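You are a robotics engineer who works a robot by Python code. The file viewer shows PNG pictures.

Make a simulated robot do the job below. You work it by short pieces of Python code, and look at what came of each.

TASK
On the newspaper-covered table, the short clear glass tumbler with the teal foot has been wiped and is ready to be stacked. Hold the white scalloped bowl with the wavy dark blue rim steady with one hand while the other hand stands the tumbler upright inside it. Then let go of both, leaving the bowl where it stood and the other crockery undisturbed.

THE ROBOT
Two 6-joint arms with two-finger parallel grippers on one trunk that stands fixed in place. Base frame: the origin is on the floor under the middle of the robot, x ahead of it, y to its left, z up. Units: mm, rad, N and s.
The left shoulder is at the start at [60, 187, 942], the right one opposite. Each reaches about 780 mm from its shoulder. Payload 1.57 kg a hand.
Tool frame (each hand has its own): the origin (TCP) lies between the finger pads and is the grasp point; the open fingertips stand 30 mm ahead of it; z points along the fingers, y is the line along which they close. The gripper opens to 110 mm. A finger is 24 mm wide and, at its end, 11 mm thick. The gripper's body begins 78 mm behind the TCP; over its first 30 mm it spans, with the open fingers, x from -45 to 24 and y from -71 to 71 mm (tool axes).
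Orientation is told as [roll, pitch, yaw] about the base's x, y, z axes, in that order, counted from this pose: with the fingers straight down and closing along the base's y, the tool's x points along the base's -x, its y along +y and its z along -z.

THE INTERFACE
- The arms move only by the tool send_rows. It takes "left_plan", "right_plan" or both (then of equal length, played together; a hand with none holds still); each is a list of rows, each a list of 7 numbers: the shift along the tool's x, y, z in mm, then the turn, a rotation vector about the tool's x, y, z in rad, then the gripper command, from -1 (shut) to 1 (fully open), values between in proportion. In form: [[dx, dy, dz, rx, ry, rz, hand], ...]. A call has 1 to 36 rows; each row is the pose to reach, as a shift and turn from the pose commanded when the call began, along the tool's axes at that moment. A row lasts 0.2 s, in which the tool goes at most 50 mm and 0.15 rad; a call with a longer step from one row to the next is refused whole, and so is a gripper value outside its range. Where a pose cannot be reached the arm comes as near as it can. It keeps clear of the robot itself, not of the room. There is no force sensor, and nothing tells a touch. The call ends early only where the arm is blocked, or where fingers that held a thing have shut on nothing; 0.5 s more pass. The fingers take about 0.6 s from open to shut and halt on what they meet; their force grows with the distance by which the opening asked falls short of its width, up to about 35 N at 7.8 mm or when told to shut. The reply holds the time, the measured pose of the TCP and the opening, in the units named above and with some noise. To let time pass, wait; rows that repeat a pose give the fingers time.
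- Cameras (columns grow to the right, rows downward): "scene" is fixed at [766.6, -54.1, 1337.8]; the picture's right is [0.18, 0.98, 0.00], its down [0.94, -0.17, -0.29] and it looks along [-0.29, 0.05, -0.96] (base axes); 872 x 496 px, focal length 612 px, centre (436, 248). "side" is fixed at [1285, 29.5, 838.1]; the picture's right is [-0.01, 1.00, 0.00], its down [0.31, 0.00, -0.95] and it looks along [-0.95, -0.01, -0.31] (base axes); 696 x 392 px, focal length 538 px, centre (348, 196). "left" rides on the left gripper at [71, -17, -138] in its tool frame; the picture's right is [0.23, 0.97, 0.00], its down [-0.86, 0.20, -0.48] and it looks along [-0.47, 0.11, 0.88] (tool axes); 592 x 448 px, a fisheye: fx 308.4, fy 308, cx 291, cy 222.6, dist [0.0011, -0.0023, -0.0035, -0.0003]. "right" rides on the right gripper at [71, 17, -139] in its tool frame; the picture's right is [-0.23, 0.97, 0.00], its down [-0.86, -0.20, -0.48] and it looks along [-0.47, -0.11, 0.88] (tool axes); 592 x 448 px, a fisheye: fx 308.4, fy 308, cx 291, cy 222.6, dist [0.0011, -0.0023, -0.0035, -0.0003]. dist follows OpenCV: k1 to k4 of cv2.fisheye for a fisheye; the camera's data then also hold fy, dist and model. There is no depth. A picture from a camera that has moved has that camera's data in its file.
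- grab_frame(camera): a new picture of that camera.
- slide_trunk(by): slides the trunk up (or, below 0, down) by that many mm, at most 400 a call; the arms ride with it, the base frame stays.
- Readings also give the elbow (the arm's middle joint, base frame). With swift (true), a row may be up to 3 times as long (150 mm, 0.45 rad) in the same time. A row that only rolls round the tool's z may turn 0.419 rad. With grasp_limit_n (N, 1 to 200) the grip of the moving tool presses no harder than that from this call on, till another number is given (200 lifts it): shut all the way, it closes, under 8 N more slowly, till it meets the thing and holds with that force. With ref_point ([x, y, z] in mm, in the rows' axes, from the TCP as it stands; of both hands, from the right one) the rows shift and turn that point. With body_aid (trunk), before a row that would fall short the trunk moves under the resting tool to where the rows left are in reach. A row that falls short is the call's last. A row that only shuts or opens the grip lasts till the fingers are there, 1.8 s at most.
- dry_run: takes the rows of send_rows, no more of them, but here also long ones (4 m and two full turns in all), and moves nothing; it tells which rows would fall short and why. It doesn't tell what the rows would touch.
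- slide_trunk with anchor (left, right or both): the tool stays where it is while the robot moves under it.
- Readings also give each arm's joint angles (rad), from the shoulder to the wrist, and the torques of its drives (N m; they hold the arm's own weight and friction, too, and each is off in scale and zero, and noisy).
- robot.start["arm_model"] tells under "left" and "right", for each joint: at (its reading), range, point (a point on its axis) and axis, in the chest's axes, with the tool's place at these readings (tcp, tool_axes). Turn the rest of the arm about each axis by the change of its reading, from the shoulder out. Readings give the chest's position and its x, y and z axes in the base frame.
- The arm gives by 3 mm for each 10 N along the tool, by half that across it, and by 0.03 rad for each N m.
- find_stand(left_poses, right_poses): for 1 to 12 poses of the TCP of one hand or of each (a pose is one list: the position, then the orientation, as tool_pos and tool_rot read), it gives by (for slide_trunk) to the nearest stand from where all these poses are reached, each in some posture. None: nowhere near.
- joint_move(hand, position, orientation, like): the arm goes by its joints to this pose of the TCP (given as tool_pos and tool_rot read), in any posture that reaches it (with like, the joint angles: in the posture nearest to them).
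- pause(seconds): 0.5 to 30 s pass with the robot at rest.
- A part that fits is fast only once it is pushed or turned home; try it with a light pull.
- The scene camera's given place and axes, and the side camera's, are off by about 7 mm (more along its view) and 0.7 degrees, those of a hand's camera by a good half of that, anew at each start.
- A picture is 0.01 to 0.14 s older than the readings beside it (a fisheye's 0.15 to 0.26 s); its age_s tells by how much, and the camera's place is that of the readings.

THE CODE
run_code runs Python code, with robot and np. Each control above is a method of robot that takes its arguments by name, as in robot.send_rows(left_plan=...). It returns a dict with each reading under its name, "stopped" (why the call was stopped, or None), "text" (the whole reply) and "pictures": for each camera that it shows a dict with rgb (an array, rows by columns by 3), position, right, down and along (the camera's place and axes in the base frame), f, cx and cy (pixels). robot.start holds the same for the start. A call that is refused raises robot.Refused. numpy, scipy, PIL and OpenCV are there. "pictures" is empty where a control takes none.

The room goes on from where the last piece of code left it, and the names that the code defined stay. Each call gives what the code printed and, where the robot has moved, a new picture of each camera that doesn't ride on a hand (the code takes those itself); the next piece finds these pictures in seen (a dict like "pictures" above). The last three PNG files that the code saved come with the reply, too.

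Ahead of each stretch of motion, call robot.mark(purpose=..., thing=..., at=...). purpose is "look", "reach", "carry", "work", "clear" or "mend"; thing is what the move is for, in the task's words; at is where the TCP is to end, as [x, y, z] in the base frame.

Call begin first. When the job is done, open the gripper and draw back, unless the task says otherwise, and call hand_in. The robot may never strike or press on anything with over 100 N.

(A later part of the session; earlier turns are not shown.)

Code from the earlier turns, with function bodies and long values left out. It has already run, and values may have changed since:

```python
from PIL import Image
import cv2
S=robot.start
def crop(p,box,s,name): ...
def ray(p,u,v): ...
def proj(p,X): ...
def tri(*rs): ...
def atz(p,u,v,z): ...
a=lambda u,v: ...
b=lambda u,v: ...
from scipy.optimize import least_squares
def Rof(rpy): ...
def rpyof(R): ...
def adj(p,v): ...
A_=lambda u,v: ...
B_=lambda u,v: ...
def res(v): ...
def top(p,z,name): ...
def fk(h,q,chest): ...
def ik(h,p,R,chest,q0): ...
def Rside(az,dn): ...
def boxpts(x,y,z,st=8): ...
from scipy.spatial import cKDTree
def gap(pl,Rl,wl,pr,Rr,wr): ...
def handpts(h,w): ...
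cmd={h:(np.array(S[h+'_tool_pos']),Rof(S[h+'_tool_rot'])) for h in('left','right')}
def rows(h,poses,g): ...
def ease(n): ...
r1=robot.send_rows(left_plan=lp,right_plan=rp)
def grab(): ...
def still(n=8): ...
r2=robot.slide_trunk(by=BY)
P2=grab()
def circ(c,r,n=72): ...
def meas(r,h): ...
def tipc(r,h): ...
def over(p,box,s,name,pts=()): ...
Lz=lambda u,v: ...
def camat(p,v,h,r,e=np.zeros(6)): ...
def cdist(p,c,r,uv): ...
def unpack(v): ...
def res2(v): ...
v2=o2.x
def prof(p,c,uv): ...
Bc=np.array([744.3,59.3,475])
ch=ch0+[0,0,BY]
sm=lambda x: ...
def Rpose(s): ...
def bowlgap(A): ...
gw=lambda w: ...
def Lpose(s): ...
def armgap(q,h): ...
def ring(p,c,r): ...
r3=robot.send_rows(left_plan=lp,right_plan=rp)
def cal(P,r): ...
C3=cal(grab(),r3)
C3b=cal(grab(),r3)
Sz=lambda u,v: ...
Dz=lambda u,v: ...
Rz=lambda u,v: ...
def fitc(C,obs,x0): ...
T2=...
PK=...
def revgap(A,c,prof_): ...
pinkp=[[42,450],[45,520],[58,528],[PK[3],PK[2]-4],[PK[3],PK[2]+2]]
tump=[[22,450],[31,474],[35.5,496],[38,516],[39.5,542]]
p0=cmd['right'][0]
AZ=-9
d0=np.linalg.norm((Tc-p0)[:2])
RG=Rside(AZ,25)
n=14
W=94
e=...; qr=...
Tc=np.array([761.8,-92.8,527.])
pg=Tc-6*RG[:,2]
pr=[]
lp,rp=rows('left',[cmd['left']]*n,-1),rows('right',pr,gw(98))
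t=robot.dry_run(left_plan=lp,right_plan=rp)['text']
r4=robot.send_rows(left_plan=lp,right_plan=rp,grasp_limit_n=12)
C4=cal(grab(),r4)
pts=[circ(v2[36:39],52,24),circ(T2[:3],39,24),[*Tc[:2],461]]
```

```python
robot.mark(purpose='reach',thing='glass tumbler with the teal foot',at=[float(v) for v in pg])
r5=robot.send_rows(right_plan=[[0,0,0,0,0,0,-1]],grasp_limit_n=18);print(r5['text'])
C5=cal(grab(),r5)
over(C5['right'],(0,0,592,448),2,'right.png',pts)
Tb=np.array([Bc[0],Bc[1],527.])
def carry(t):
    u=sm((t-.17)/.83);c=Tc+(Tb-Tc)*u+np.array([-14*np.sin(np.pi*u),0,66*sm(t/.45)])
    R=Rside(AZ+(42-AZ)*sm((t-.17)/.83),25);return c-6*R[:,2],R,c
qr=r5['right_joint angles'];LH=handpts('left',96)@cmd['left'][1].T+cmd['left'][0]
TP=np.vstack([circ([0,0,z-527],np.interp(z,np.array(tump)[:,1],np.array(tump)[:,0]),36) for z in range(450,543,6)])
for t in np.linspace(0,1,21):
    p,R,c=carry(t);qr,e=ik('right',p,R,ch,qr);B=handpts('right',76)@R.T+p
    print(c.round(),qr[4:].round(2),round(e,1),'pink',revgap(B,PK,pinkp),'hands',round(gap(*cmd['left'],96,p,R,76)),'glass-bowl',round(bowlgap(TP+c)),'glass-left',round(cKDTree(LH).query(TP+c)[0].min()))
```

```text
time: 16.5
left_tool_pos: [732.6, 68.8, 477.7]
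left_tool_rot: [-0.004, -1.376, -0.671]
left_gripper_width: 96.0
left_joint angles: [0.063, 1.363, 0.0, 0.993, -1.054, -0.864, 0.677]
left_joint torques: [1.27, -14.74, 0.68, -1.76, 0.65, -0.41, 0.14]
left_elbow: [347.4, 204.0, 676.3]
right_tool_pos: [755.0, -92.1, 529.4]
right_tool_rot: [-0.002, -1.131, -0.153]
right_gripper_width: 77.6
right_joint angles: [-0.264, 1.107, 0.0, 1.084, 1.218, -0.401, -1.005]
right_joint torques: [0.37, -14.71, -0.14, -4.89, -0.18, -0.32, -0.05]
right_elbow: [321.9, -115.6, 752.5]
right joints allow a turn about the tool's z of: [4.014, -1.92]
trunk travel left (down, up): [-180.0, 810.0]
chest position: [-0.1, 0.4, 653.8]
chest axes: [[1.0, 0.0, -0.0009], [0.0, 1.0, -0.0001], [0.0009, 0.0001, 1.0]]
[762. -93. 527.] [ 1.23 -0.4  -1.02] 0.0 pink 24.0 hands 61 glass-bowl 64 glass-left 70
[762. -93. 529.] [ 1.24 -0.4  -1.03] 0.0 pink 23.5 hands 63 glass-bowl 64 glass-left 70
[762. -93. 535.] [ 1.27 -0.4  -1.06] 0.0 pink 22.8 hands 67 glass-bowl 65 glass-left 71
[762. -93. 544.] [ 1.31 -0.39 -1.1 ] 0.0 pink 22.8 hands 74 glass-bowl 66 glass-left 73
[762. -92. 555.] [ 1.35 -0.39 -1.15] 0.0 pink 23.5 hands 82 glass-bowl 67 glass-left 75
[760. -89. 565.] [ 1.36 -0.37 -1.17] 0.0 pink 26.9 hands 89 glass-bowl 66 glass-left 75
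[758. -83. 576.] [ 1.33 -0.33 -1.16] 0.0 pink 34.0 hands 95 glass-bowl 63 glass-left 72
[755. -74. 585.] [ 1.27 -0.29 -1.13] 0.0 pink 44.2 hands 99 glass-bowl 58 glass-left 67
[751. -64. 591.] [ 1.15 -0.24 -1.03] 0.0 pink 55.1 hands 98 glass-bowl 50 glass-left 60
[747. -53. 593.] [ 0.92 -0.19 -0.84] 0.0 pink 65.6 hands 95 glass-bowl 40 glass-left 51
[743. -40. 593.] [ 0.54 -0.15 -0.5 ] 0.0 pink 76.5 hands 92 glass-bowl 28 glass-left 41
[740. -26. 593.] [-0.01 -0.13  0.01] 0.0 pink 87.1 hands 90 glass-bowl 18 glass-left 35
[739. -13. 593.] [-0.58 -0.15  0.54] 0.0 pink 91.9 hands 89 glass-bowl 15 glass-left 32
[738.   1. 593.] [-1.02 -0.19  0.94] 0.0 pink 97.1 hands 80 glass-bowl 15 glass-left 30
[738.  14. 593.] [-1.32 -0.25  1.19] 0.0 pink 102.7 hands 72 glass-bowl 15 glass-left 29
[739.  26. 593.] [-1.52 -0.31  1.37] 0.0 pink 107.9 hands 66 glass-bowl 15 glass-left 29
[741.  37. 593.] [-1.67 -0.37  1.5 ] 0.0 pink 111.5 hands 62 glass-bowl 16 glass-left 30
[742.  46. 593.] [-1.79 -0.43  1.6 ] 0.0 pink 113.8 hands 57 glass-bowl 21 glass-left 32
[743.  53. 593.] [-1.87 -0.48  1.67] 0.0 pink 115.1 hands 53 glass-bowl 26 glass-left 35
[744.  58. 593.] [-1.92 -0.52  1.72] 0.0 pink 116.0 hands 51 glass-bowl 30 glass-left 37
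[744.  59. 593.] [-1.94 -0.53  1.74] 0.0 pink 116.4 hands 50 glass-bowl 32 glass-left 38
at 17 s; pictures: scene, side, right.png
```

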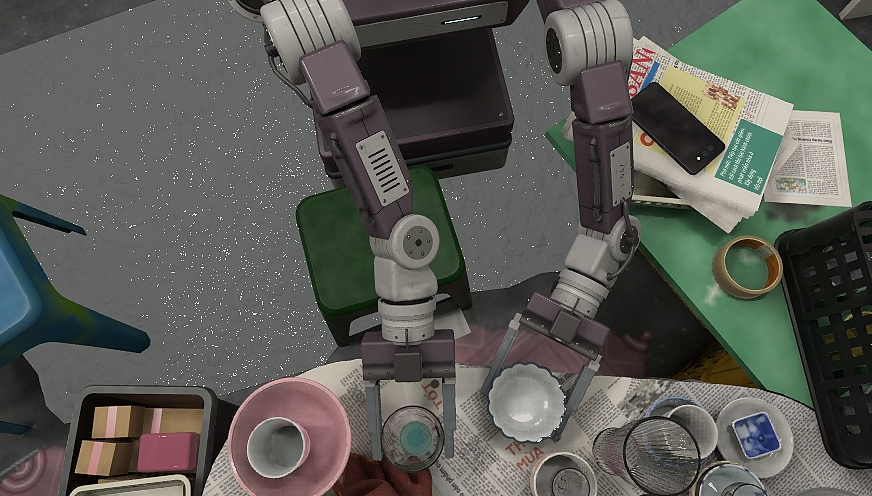

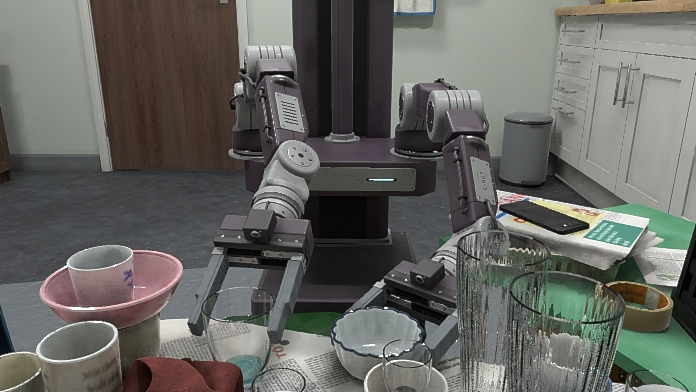

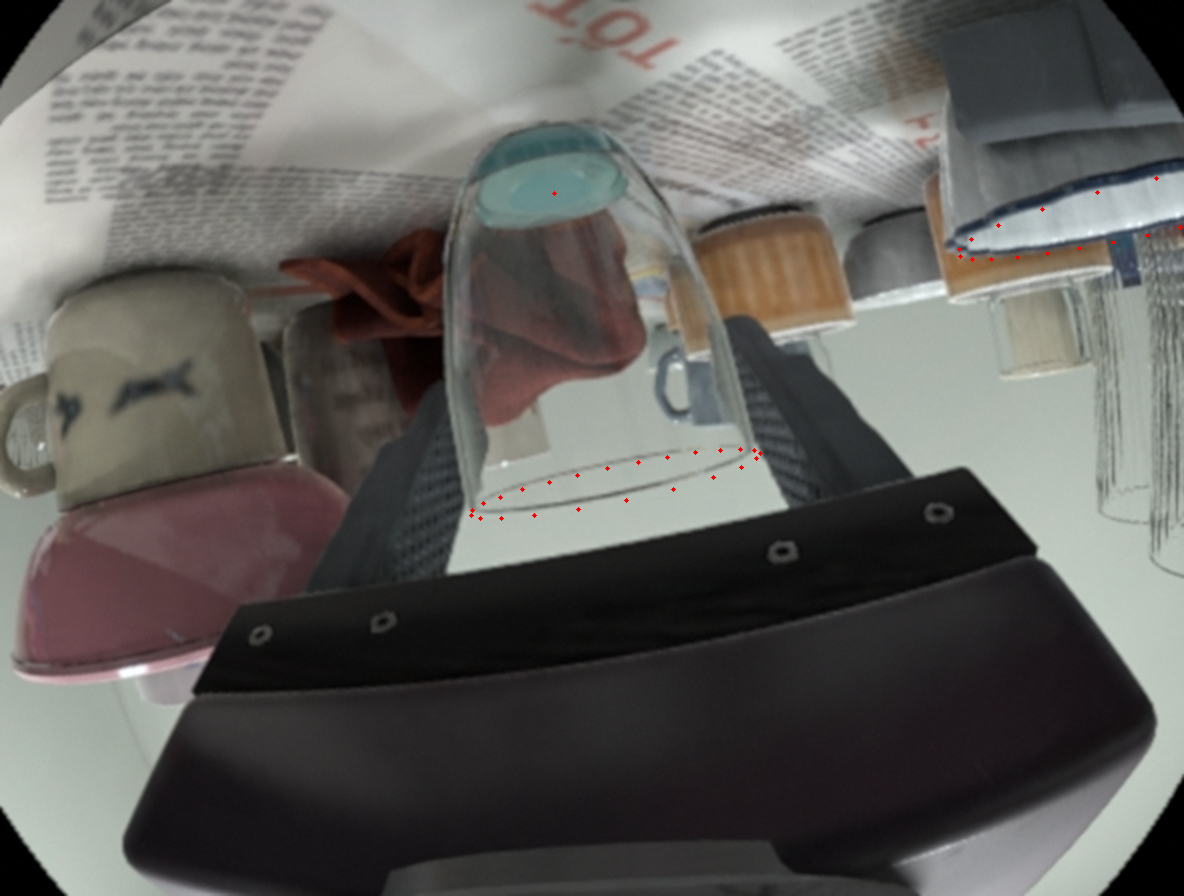

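```python
def carry(t):
    u=sm((t-.17)/.83);c=Tc+(Tb-Tc)*u+np.array([-24*np.sin(np.pi*u),0,70*sm(t/.5)-10*sm((t-.8)/.2)])
    R=Rside(AZ+(42-AZ)*u,25);return c-6*R[:,2],R,c
ts=np.linspace(0,1,61);Q=[];qr=r5['right_joint angles']
for t in ts: qr,e=ik('right',*carry(t)[:2],ch,qr);Q.append(qr)
Q=np.array(Q);w=np.r_[0,np.cumsum(np.maximum(np.abs(np.diff(Q,axis=0)).max(1)/.24,17/60))]
n=int(np.ceil(w[-1]));tt=np.interp(np.linspace(0,w[-1],n+1)[1:],w,ts);print(n,Q[:,5].max())
pr=[carry(t)[:2] for t in tt];rp=rows('right',pr,-1)
t=robot.dry_run(right_plan=rp)['text'];print(t);assert 'every row' in t
robot.mark(purpose='carry',thing='glass tumbler with the teal foot',at=[float(v) for v in pr[-1][0]])
r6=robot.send_rows(right_plan=rp);print(r6['text']);cmd['right']=pr[-1];print(cmd['right'][0],rpyof(cmd['right'][1]))
C6=cal(grab(),r6)
pts=[circ(v2[36:39],52,24),circ([*Bc[:2],601.5],39,24),[*Bc[:2],521]]
over(C6['right'],(0,0,592,448),2,'right.png',pts);over(C6['scene'],(380,280,660,480),4.2,'c.png',pts);over(C6['side'],(240,170,500,392),4.2,'b.png',pts)
```

```text
22 -0.16120164598628814
every row is in reach
time: 21.4
left_tool_pos: [732.7, 68.9, 477.7]
left_tool_rot: [-0.004, -1.376, -0.671]
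left_gripper_width: 96.0
left_joint angles: [0.063, 1.363, 0.0, 0.993, -1.052, -0.864, 0.677]
left_joint torques: [0.95, -13.94, 0.68, -1.85, 0.54, -0.41, 0.18]
left_elbow: [347.4, 204.0, 676.3]
right_tool_pos: [738.6, 53.1, 589.8]
right_tool_rot: [0.002, -1.139, 0.731]
right_gripper_width: 77.6
right_joint angles: [-0.182, 1.141, 0.0, 0.764, -1.857, -0.518, 1.646]
right_joint torques: [0.24, -17.22, -0.11, -6.22, 0.84, 0.37, -0.08]
right_elbow: [327.6, -140.9, 740.2]
right joints allow a turn about the tool's z of: [1.222, -4.712]
trunk travel left (down, up): [-180.0, 810.0]
chest position: [-0.0, 0.4, 653.7]
chest axes: [[1.0, 0.0, -0.0011], [0.0, 1.0, -0.0001], [0.0011, 0.0001, 1.0]]
[740.259  55.661 589.536] [ 0.    -1.134  0.733]
at 21 s; pictures: scene, side, right.png, c.png, b.png
```

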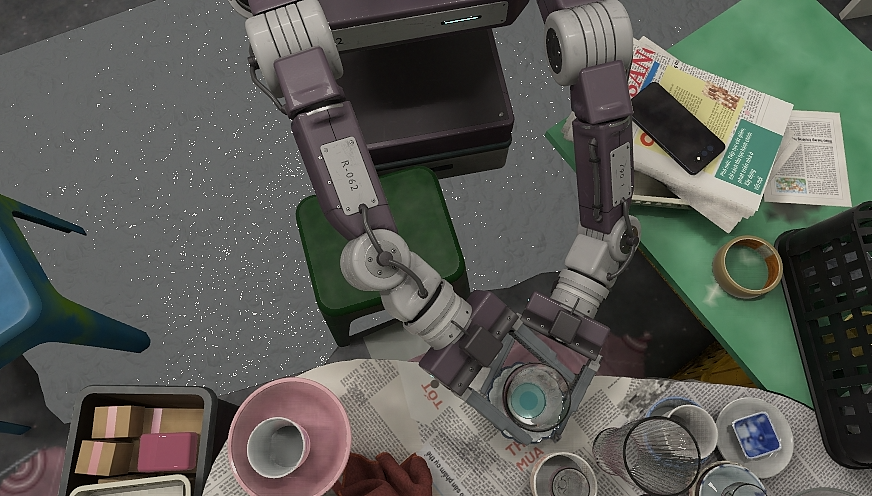

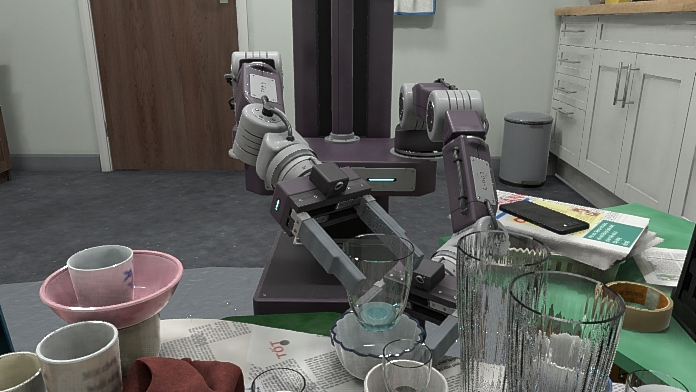

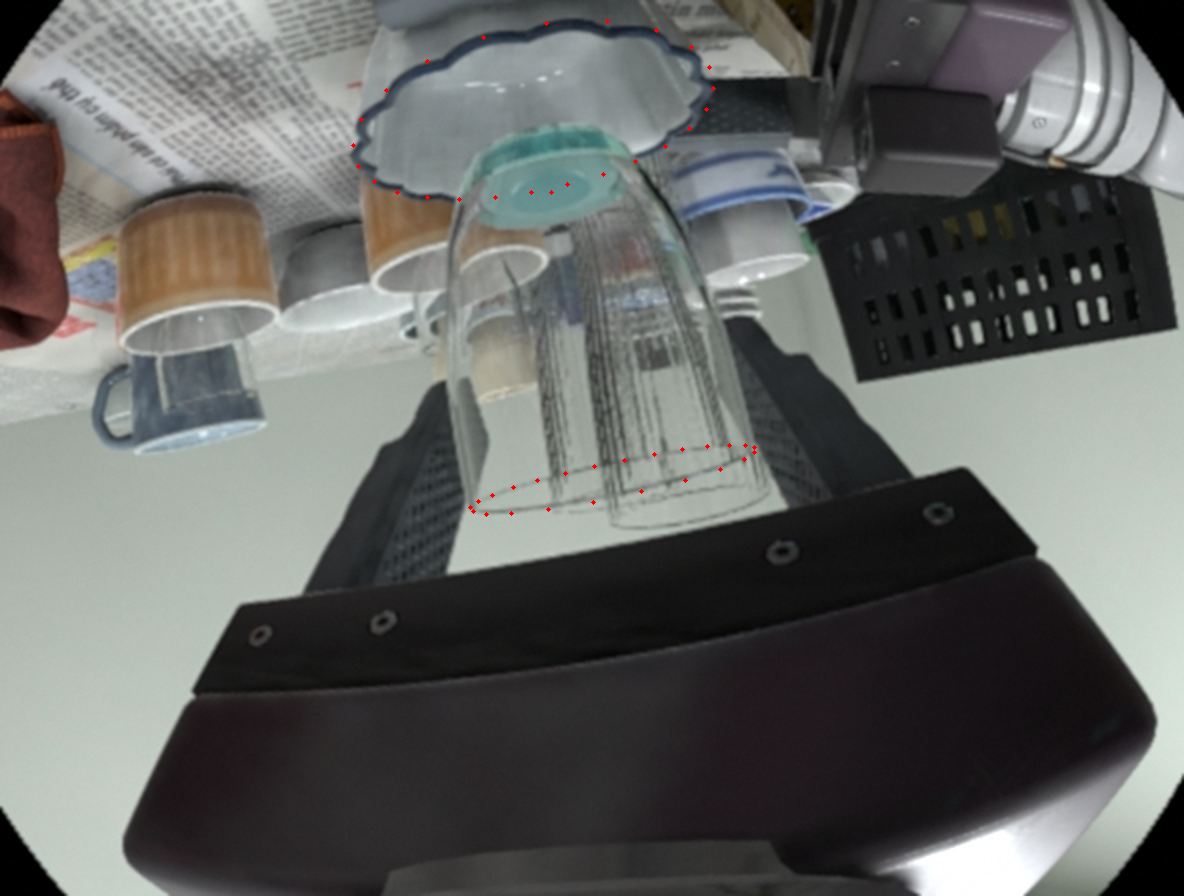

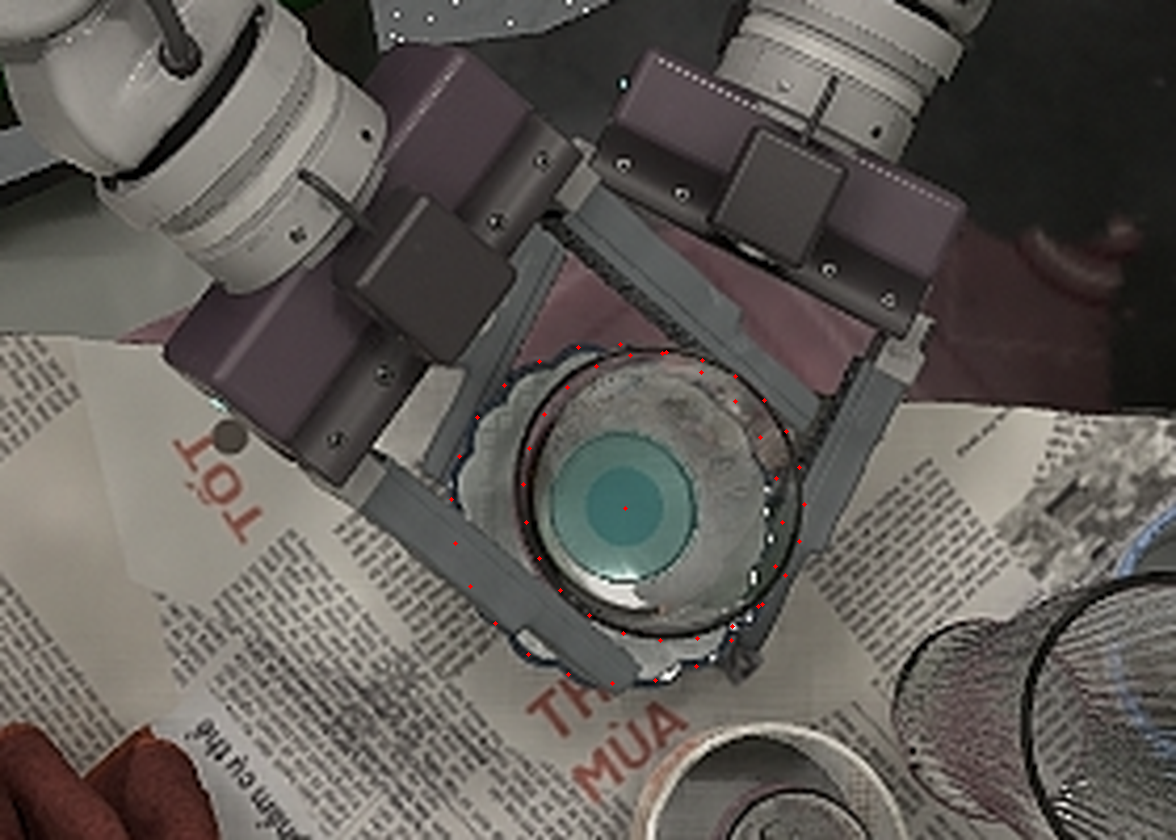

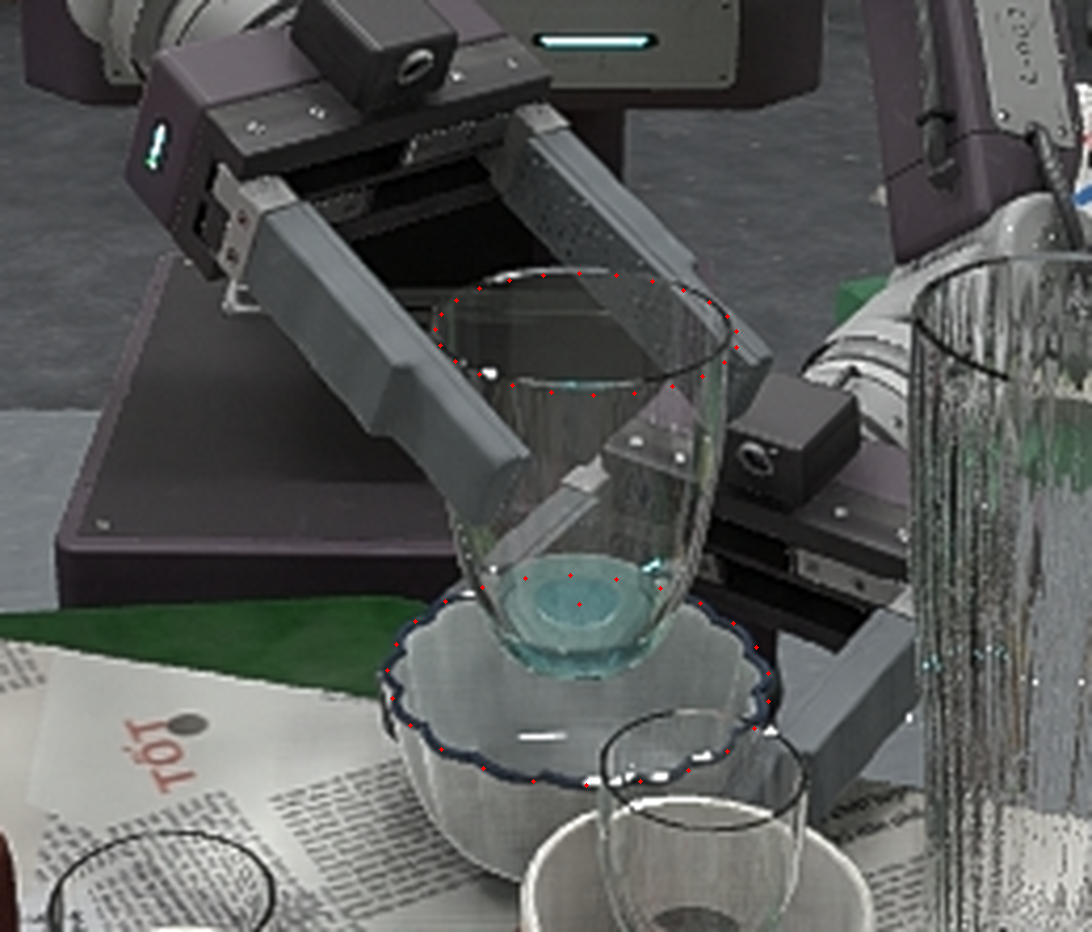

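```python
p0,RP=cmd['right'];pe=p0+np.array([0.4,0.5,-54.])
s=1-(1-ease(11))**1.4
pr=[(p0+(pe-p0)*k,RP) for k in s];rp=rows('right',pr,-1)
t=robot.dry_run(right_plan=rp)['text'];print(t);assert 'every row' in t
robot.mark(purpose='carry',thing='glass tumbler with the teal foot, into the scalloped bowl',at=[float(v) for v in pe])
r7=robot.send_rows(right_plan=rp);print(r7['text']);cmd['right']=pr[-1];print(cmd['right'][0],rpyof(cmd['right'][1]))
C7=cal(grab(),r7)
pts=[circ(v2[36:39],52,24),circ([*Bc[:2],547.5],39,24),[*Bc[:2],467]]
over(C7['right'],(0,0,592,448),2,'right.png',pts);over(C7['scene'],(380,280,660,480),4.2,'c.png',pts);over(C7['side'],(240,170,500,392),4.2,'b.png',pts)
```

```text
every row is in reach
time: 23.6
left_tool_pos: [732.7, 69.0, 477.7]
left_tool_rot: [-0.004, -1.376, -0.671]
left_gripper_width: 96.0
left_joint angles: [0.063, 1.363, 0.0, 0.993, -1.054, -0.864, 0.677]
left_joint torques: [1.03, -14.03, 0.68, -1.79, 0.48, -0.4, 0.18]
left_elbow: [347.4, 204.0, 676.3]
right_tool_pos: [738.7, 55.5, 535.2]
right_tool_rot: [0.002, -1.139, 0.731]
right_gripper_width: 77.6
right_joint angles: [-0.183, 1.237, 0.0, 0.775, -1.669, -0.494, 1.431]
right_joint torques: [0.61, -16.36, -0.25, -6.11, 0.71, -0.05, -0.06]
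right_elbow: [334.1, -136.6, 713.0]
right joints allow a turn about the tool's z of: [1.571, -4.363]
trunk travel left (down, up): [-180.0, 810.0]
chest position: [-0.0, 0.4, 653.8]
chest axes: [[1.0, 0.0, -0.0011], [0.0, 1.0, -0.0001], [0.0011, 0.0001, 1.0]]
[740.659  56.161 535.536] [ 0.    -1.134  0.733]
at 24 s; pictures: scene, side, right.png, c.png, b.png
```

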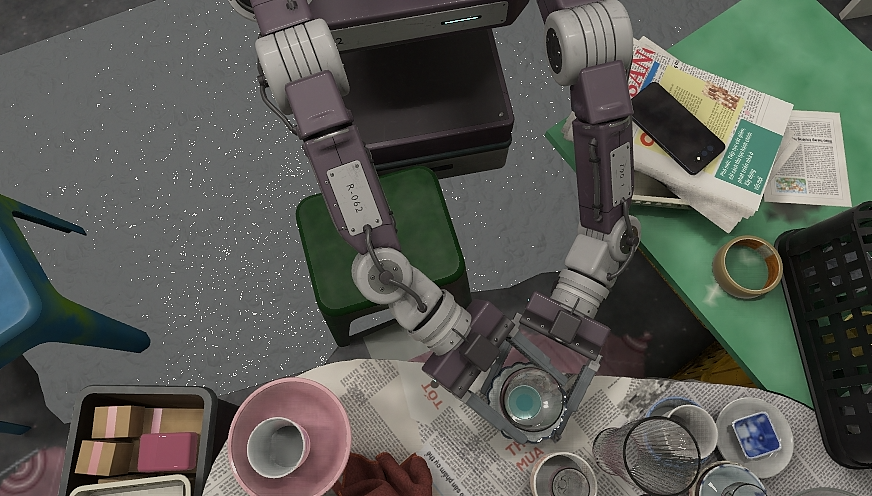

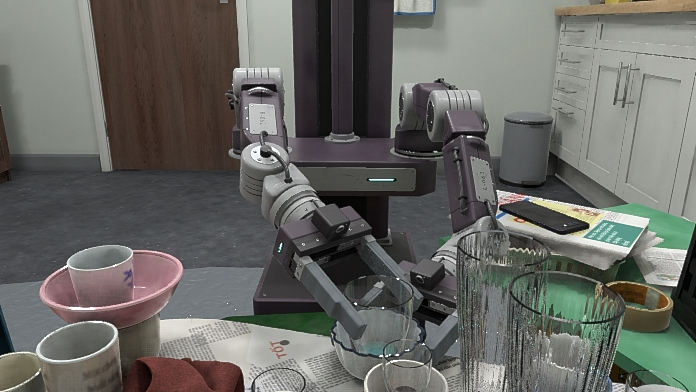

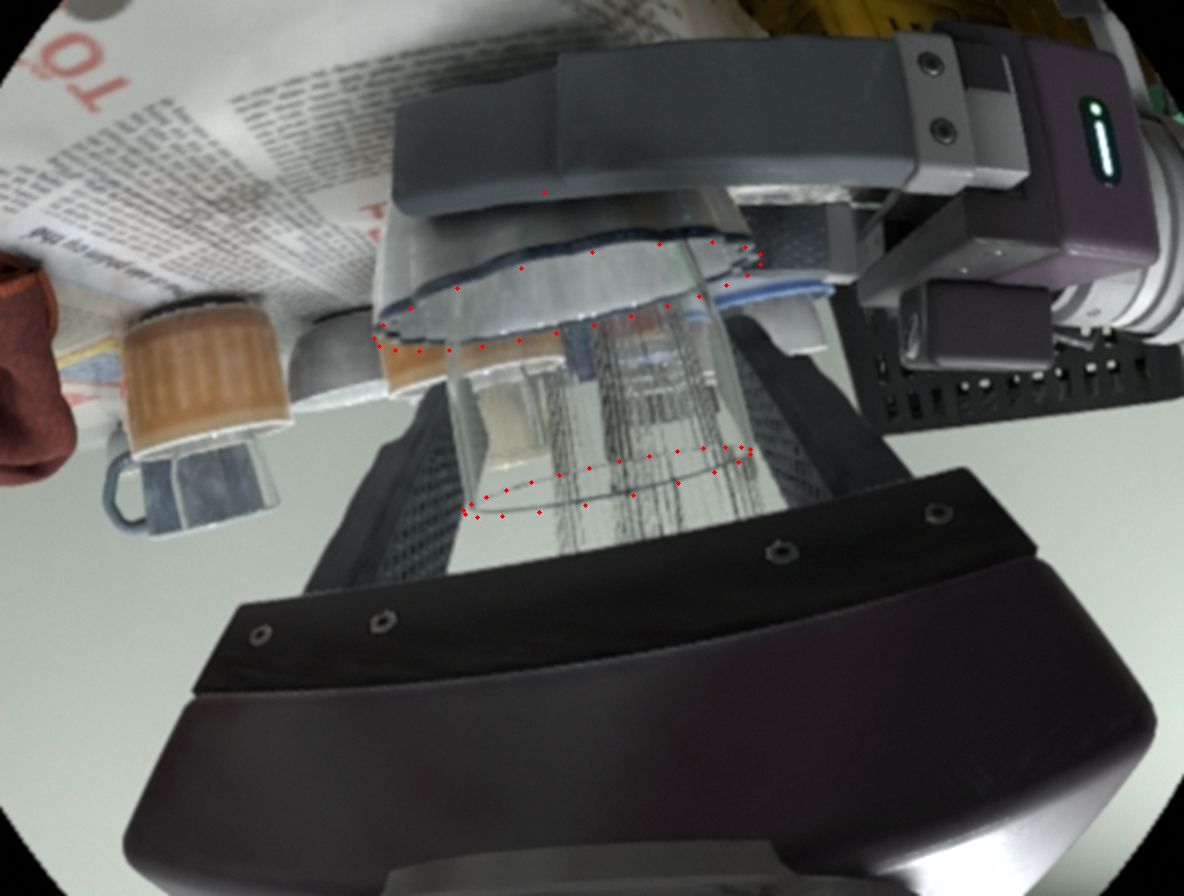

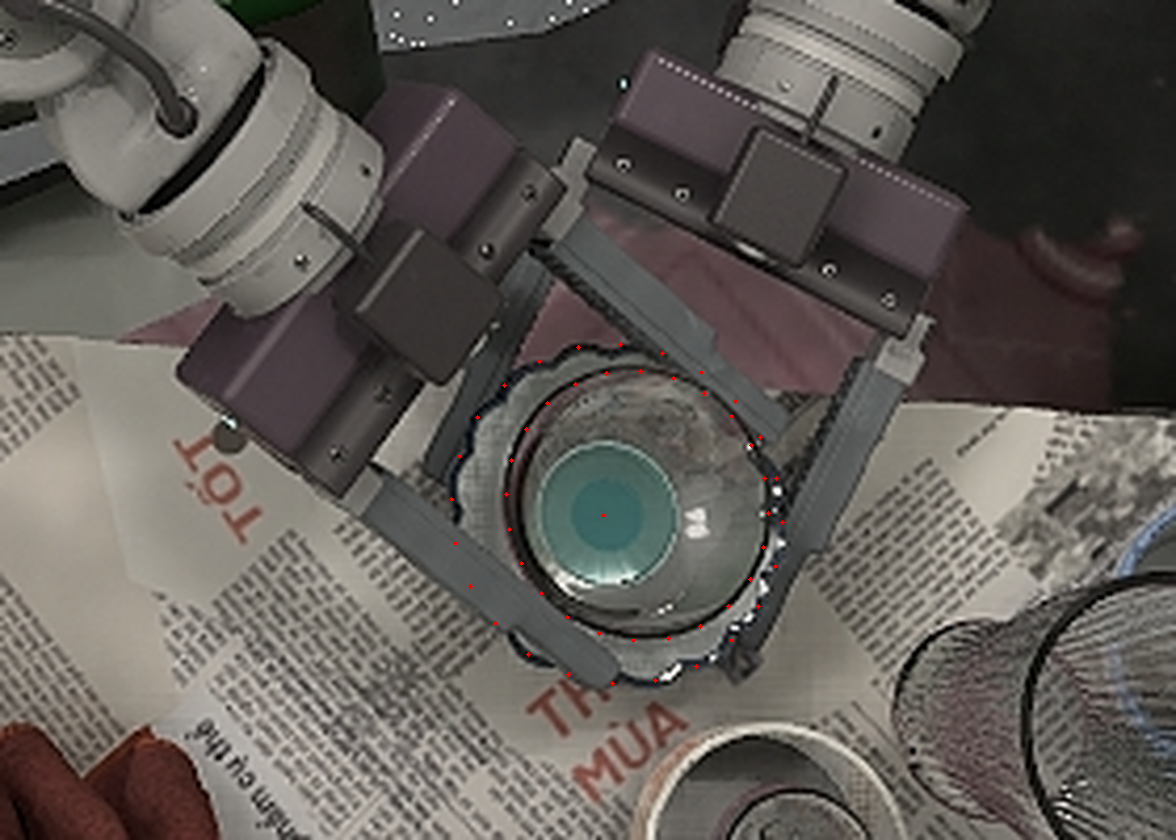

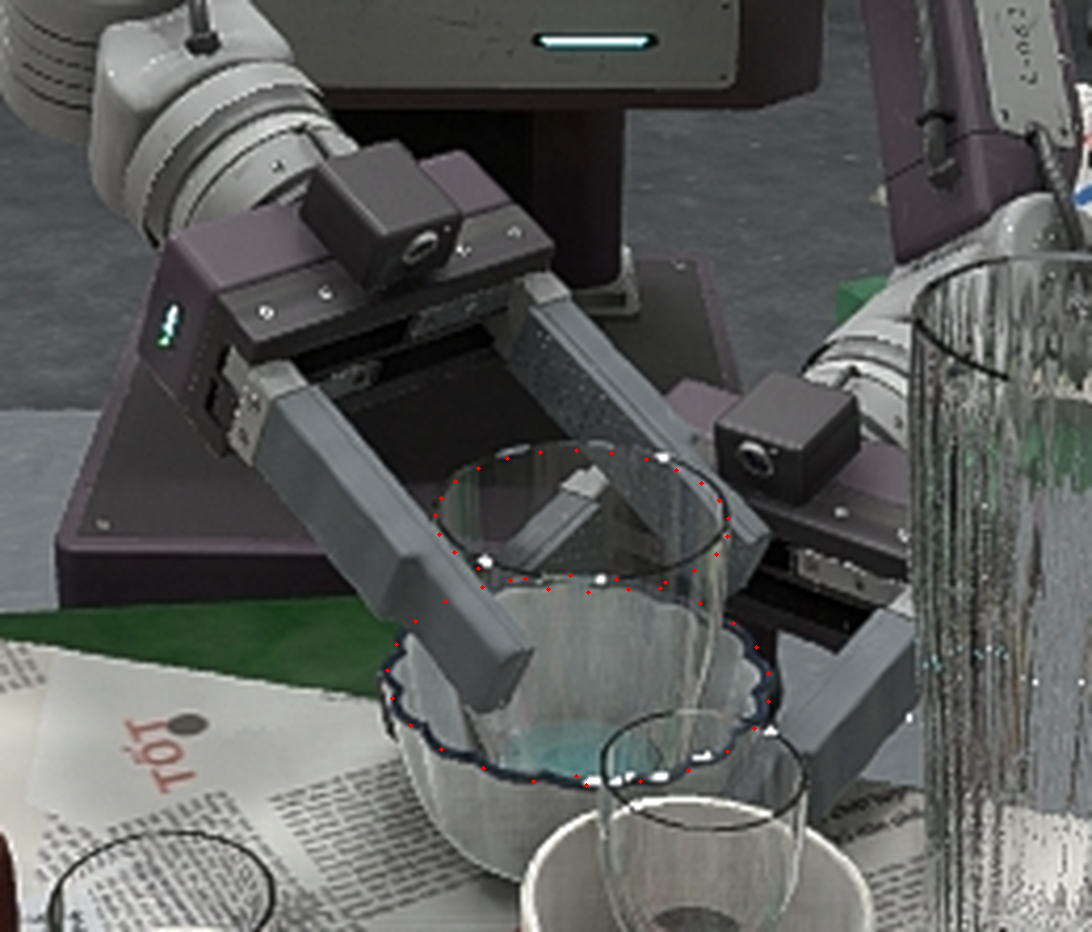

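```python
Dz=lambda u,v:(240+u/4.2,170+v/4.2)
for nm,x,a6,a7 in(('tip',(-10,-56,28),(528,457),(531,650)),('screw',(-23,-45,-86),(256,127),(266,313)),('lens',(-34,0,-78),(415,67),(420,248))):
    e=[]
    for r,uv in((r6,a6),(r7,a7)):
        t,R,_=meas(r,'right');e.append(np.array(Dz(*uv))-proj(C7['side'],t+R@x)[0])
    print(nm,e[0],e[1],e[1]-e[0])
# gravity model from the free-air readings
def feat(r,h='right'):
    p,R,J=fk(h,r[h+'_joint angles'],np.zeros(3));u=J[3]-J[1];u[2]=0;u/=np.linalg.norm(u)
    return np.array([(J[3]-J[1])@u,(J[5]-J[3])@u,(p-J[5])@u])/1000
for r in(S,r1,r2,r3,r4,r5,r6,r7): print(feat(r),r['right_joint torques'])
def shift(a,b,box):
    f=lambda p:cv2.cvtColor(p['rgb'],cv2.COLOR_RGB2GRAY)[box[1]:box[3],box[0]:box[2]].astype('f4')
    M=np.eye(2,3,dtype='f4');cc,M=cv2.findTransformECC(f(a),f(b),M,cv2.MOTION_TRANSLATION);return M[:,2],round(cc,3)
print('bowl side, start->held',shift(P2['side'],C4['side'],(345,345,385,362)),'6->7',shift(C6['side'],C7['side'],(335,352,365,380)))
print('left cam 6->7',shift(C6['left'],C7['left'],(100,80,560,150)))
over(C7['left'],(0,0,592,448),2,'left.png')
Image.fromarray(np.vstack([C['right']['rgb'][200:275,210:400] for C in(C5,C6,C7)])).resize((950,1125),Image.LANCZOS).save('a.png')
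```

```text
tip [12.111 -4.463] [10.824 -6.148] [-1.287 -1.684]
screw [-1.232 -0.794] [-2.072 -1.881] [-0.839 -1.088]
lens [-1.112 -3.812] [-2.046 -5.115] [-0.934 -1.303]
[0.17  0.165 0.   ] [0.64, -9.51, -0.04, -3.37, 0.08, 0.17, -0.04]
[0.177 0.159 0.212] [0.07, -11.44, -0.19, -4.62, 0.28, -0.9, -0.02]
[0.177 0.161 0.212] [0.41, -10.93, -0.33, -4.12, 0.31, -1.04, -0.1]
[0.24  0.18  0.215] [0.47, -13.68, -0.18, -4.47, 0.22, -1.0, -0.06]
[0.27  0.224 0.201] [0.9, -15.39, -0.2, -5.42, -0.4, -0.43, -0.03]
[0.27  0.224 0.201] [0.37, -14.71, -0.14, -4.89, -0.18, -0.32, -0.05]
[0.274 0.248 0.188] [0.24, -17.22, -0.11, -6.22, 0.84, 0.37, -0.08]
[0.281 0.242 0.189] [0.61, -16.36, -0.25, -6.11, 0.71, -0.05, -0.06]
bowl side, start->held (array([-0.123, -0.021], dtype=float32), 0.986) 6->7 (array([0.054, 0.022], dtype=float32), 0.979)
left cam 6->7 (array([ 0.049, -0.13 ], dtype=float32), 0.983)
at 24 s; pictures: left.png, a.png
```

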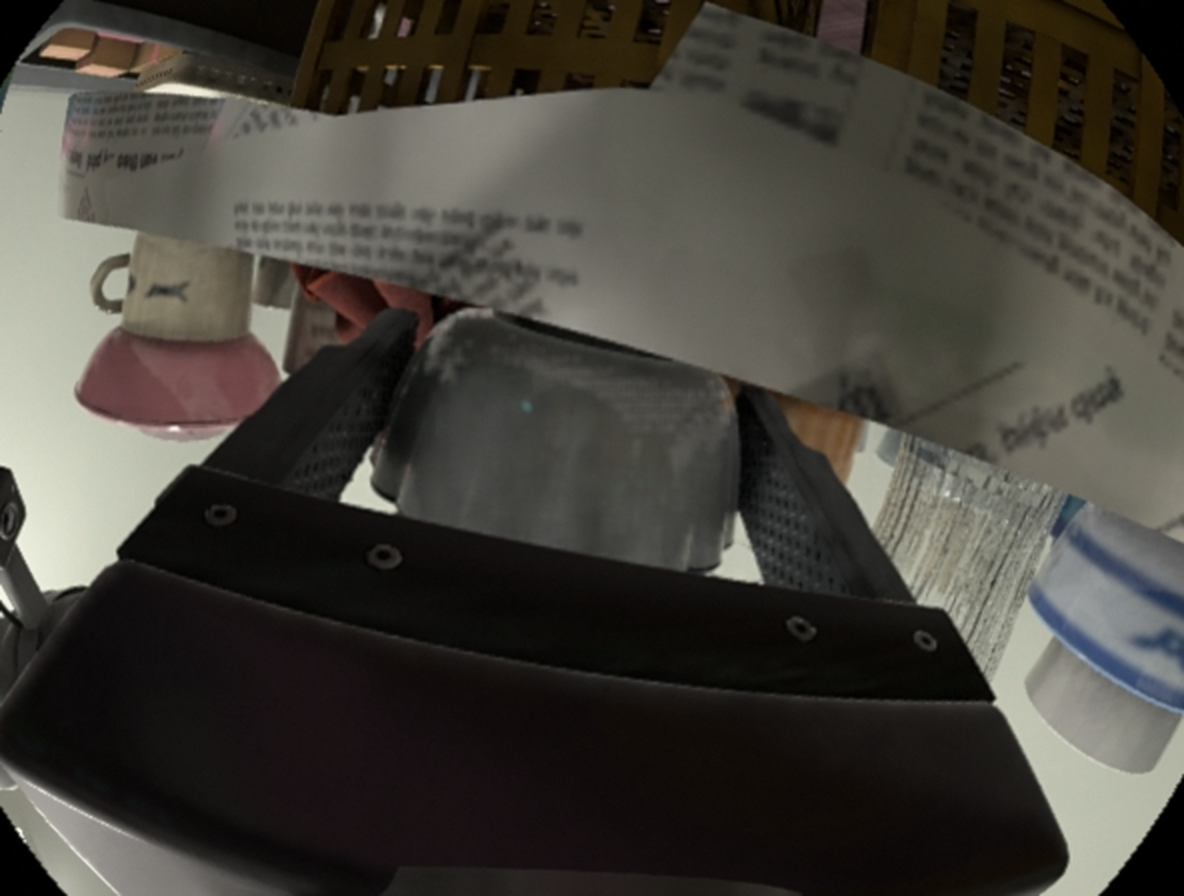

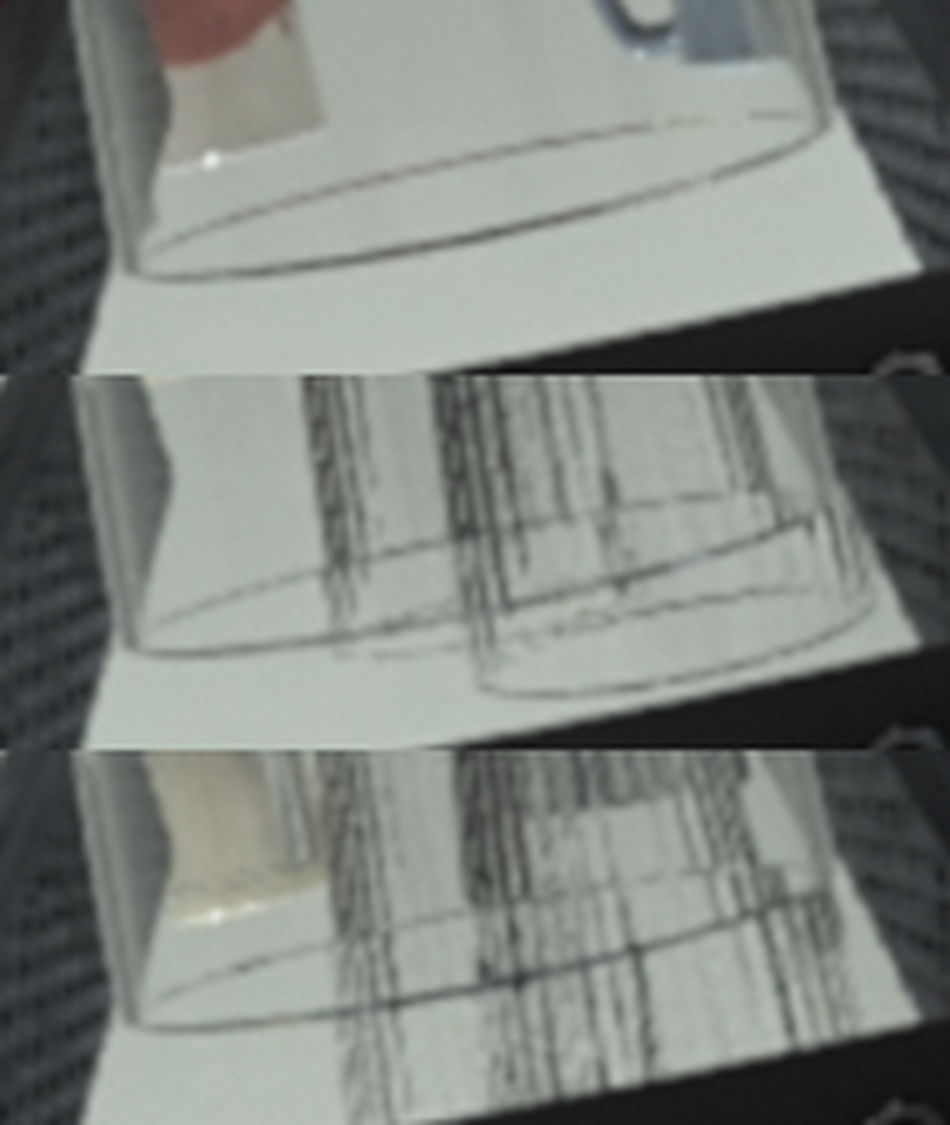

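```python
p0,RP=cmd['right'];pe=p0+np.array([0,0,-2.5])
pr=[(p0+(pe-p0)*k,RP) for k in(.55,1)]
robot.mark(purpose='carry',thing='glass tumbler with the teal foot, into the scalloped bowl',at=[float(v) for v in pe])
r8=robot.send_rows(right_plan=rows('right',pr,-1));print(r8['text']);cmd['right']=pr[-1];print(cmd['right'][0])
C8=cal(grab(),r8)
print('finger',shift(C7['side'],C8['side'],(300,268,345,315)),'rim',shift(C7['side'],C8['side'],(368,303,400,311)),'hand cam',shift(C7['right'],C8['right'],(20,60,170,220)))
over(C8['side'],(240,170,500,392),4.2,'b.png')
```

```text
time: 24.3
left_tool_pos: [732.7, 68.9, 477.7]
left_tool_rot: [-0.003, -1.376, -0.672]
left_gripper_width: 96.0
left_joint angles: [0.063, 1.365, 0.0, 0.99, -1.054, -0.862, 0.679]
left_joint torques: [0.72, -14.49, 0.75, -1.99, 0.39, -0.72, 0.16]
left_elbow: [347.4, 204.0, 676.3]
right_tool_pos: [739.4, 56.9, 536.3]
right_tool_rot: [0.001, -1.142, 0.731]
right_gripper_width: 77.6
right_joint angles: [-0.185, 1.248, 0.0, 0.757, -1.676, -0.496, 1.442]
right_joint torques: [1.26, -12.82, -0.12, -3.84, 0.3, 0.37, -0.08]
right_elbow: [339.9, -138.1, 709.1]
right joints allow a turn about the tool's z of: [1.571, -4.363]
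trunk travel left (down, up): [-180.0, 810.0]
chest position: [-0.3, 0.4, 653.8]
chest axes: [[1.0, 0.0001, -0.0006], [-0.0001, 1.0, -0.0002], [0.0006, 0.0002, 1.0]]
[740.659  56.161 533.036]
finger (array([0.196, 0.268], dtype=float32), 0.995) rim (array([-0.255,  1.058], dtype=float32), 0.923) hand cam (array([-0.648,  1.394], dtype=float32), 0.988)
at 24 s; pictures: scene, side, b.png
```

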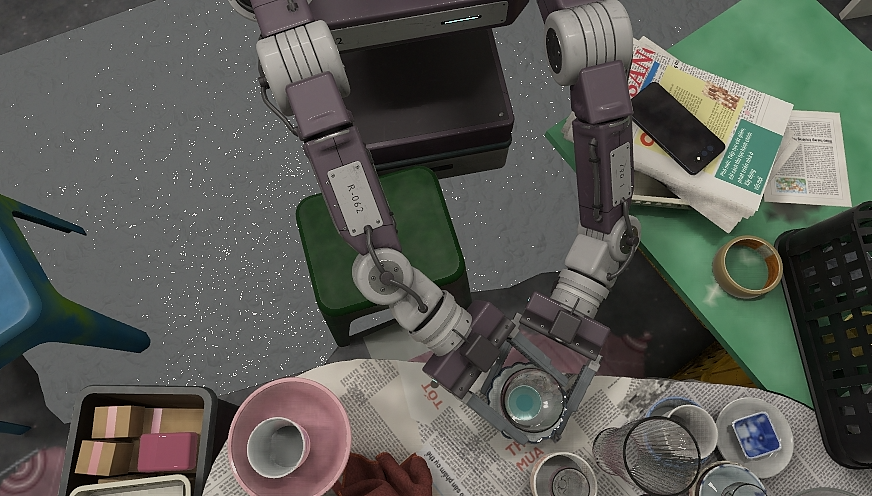

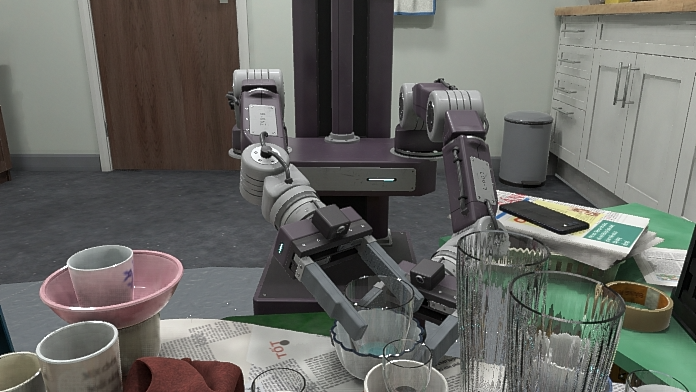

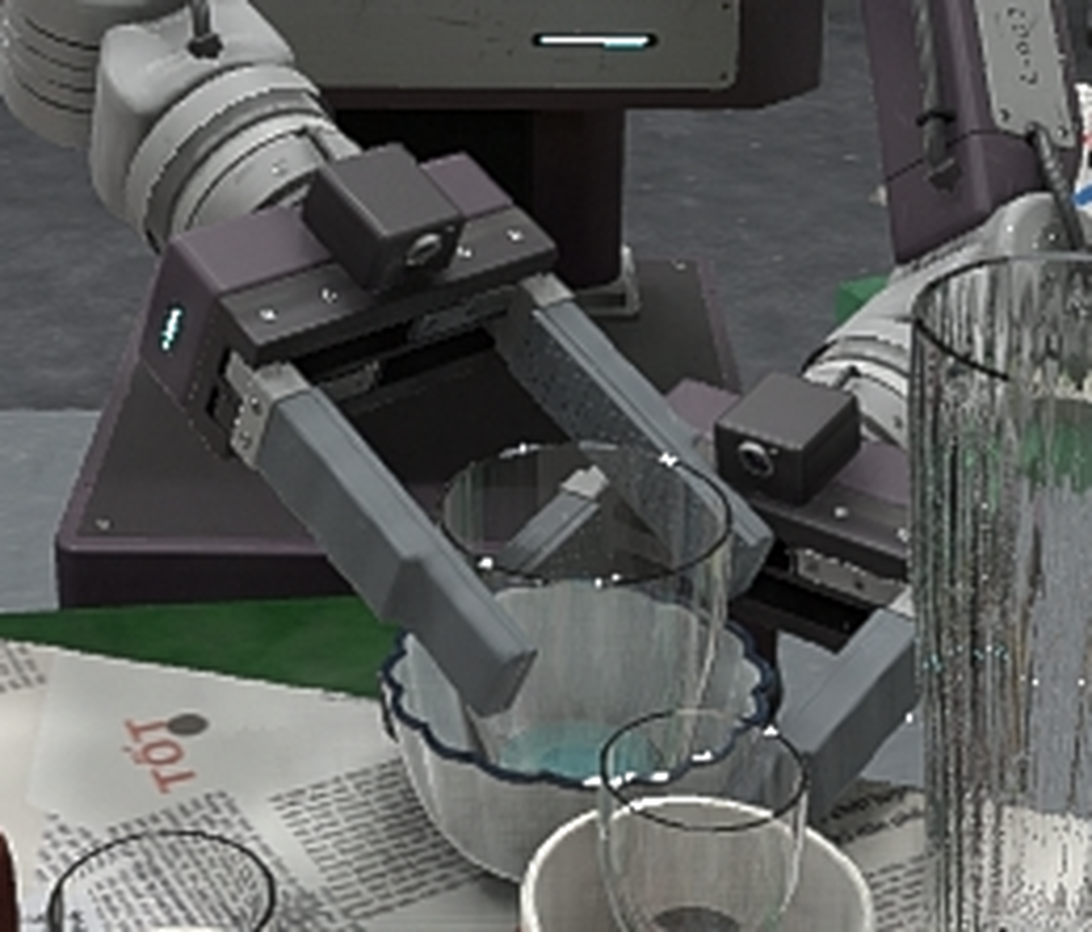

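```python
p0,RP=cmd['right'];pe=np.array([640.,-45,625])
E=ease(10);pr=[]
for s in E:
    c1=p0-55*RP[:,2]+[0,0,25]
    pr.append(((1-s)**2*p0+2*s*(1-s)*c1+s*s*pe,Rside(42-10*s*s,25)))
qr=r8['right_joint angles'];tump2=[[r_,z+8] for r_,z in tump];ok=True
for p,R in [cmd['right']]+pr:
    qr,e=ik('right',p,R,ch,qr);B=handpts('right',96)@R.T+p
    v=(revgap(B,Bc,tump2),round(bowlgap(B)),round(gap(*cmd['left'],96,p,R,96)));print(p.round(),qr[4:].round(2),round(e,1),v);ok&=min(v)>6 and e<1
assert ok
robot.mark(purpose='clear',thing='glass tumbler with the teal foot',at=[float(v) for v in pe])
r9=robot.send_rows(right_plan=[[0,0,0,0,0,0,gw(96)]]);print(r9['stopped'],r9['right_gripper_width'],r9['right_tool_pos'])
assert r9['right_gripper_width']>92
r10=robot.send_rows(right_plan=rows('right',pr,gw(96)));print(r10['text']);cmd['right']=pr[-1]
C10=cal(grab(),r10)
pts=[circ(v2[36:39],52,24),circ([*Bc[:2],549],39,24),[*Bc[:2],468.5]]
over(C10['scene'],(380,280,660,480),4.2,'c.png',pts);over(C10['side'],(240,170,500,392),4.2,'b.png',pts)
```

```text
[741.  56. 533.] [-1.72 -0.5   1.49] 0.0 (np.float64(8.7), 8, 15)
[739.  55. 535.] [-1.7  -0.5   1.46] 0.0 (np.float64(8.7), 11, 15)
[733.  49. 542.] [-1.64 -0.5   1.39] 0.0 (np.float64(8.5), 18, 15)
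[724.  41. 553.] [-1.55 -0.51  1.29] 0.0 (np.float64(8.1), 28, 19)
[712.  29. 566.] [-1.46 -0.51  1.18] 0.0 (np.float64(10.3), 41, 22)
[697.  14. 580.] [-1.37 -0.51  1.08] 0.0 (np.float64(22.6), 56, 31)
[681.  -2. 594.] [-1.28 -0.52  0.98] 0.0 (np.float64(42.0), 73, 52)
[665. -19. 607.] [-1.2  -0.51  0.91] 0.0 (np.float64(62.9), 91, 66)
[652. -32. 617.] [-1.14 -0.51  0.85] 0.0 (np.float64(81.1), 107, 80)
[643. -42. 623.] [-1.1  -0.51  0.82] 0.0 (np.float64(93.3), 118, 91)
[640. -45. 625.] [-1.09 -0.51  0.81] 0.0 (np.float64(97.7), 122, 94)
None 95.8 [739.2, 55.1, 535.0]
time: 27.4
left_tool_pos: [732.7, 68.9, 477.6]
left_tool_rot: [-0.004, -1.373, -0.672]
left_gripper_width: 96.0
left_joint angles: [0.063, 1.365, 0.0, 0.99, -1.056, -0.864, 0.679]
left_joint torques: [0.26, -14.38, 0.69, -1.58, 0.35, -0.61, 0.16]
left_elbow: [345.6, 206.3, 678.1]
right_tool_pos: [639.2, -46.6, 625.7]
right_tool_rot: [0.006, -1.136, 0.557]
right_gripper_width: 95.8
right_joint angles: [-0.061, 0.583, 0.0, 1.735, -1.079, -0.517, 0.794]
right_joint torques: [0.84, -12.19, -0.21, -5.0, 0.41, -0.7, -0.01]
right_elbow: [244.2, -174.1, 872.6]
right joints allow a turn about the tool's z of: [2.094, -3.84]
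trunk travel left (down, up): [-180.0, 810.0]
chest position: [-0.1, 0.3, 653.7]
chest axes: [[1.0, 0.0, -0.0008], [0.0, 1.0, -0.0001], [0.0008, 0.0001, 1.0]]
at 27 s; pictures: scene, side, c.png, b.png
```

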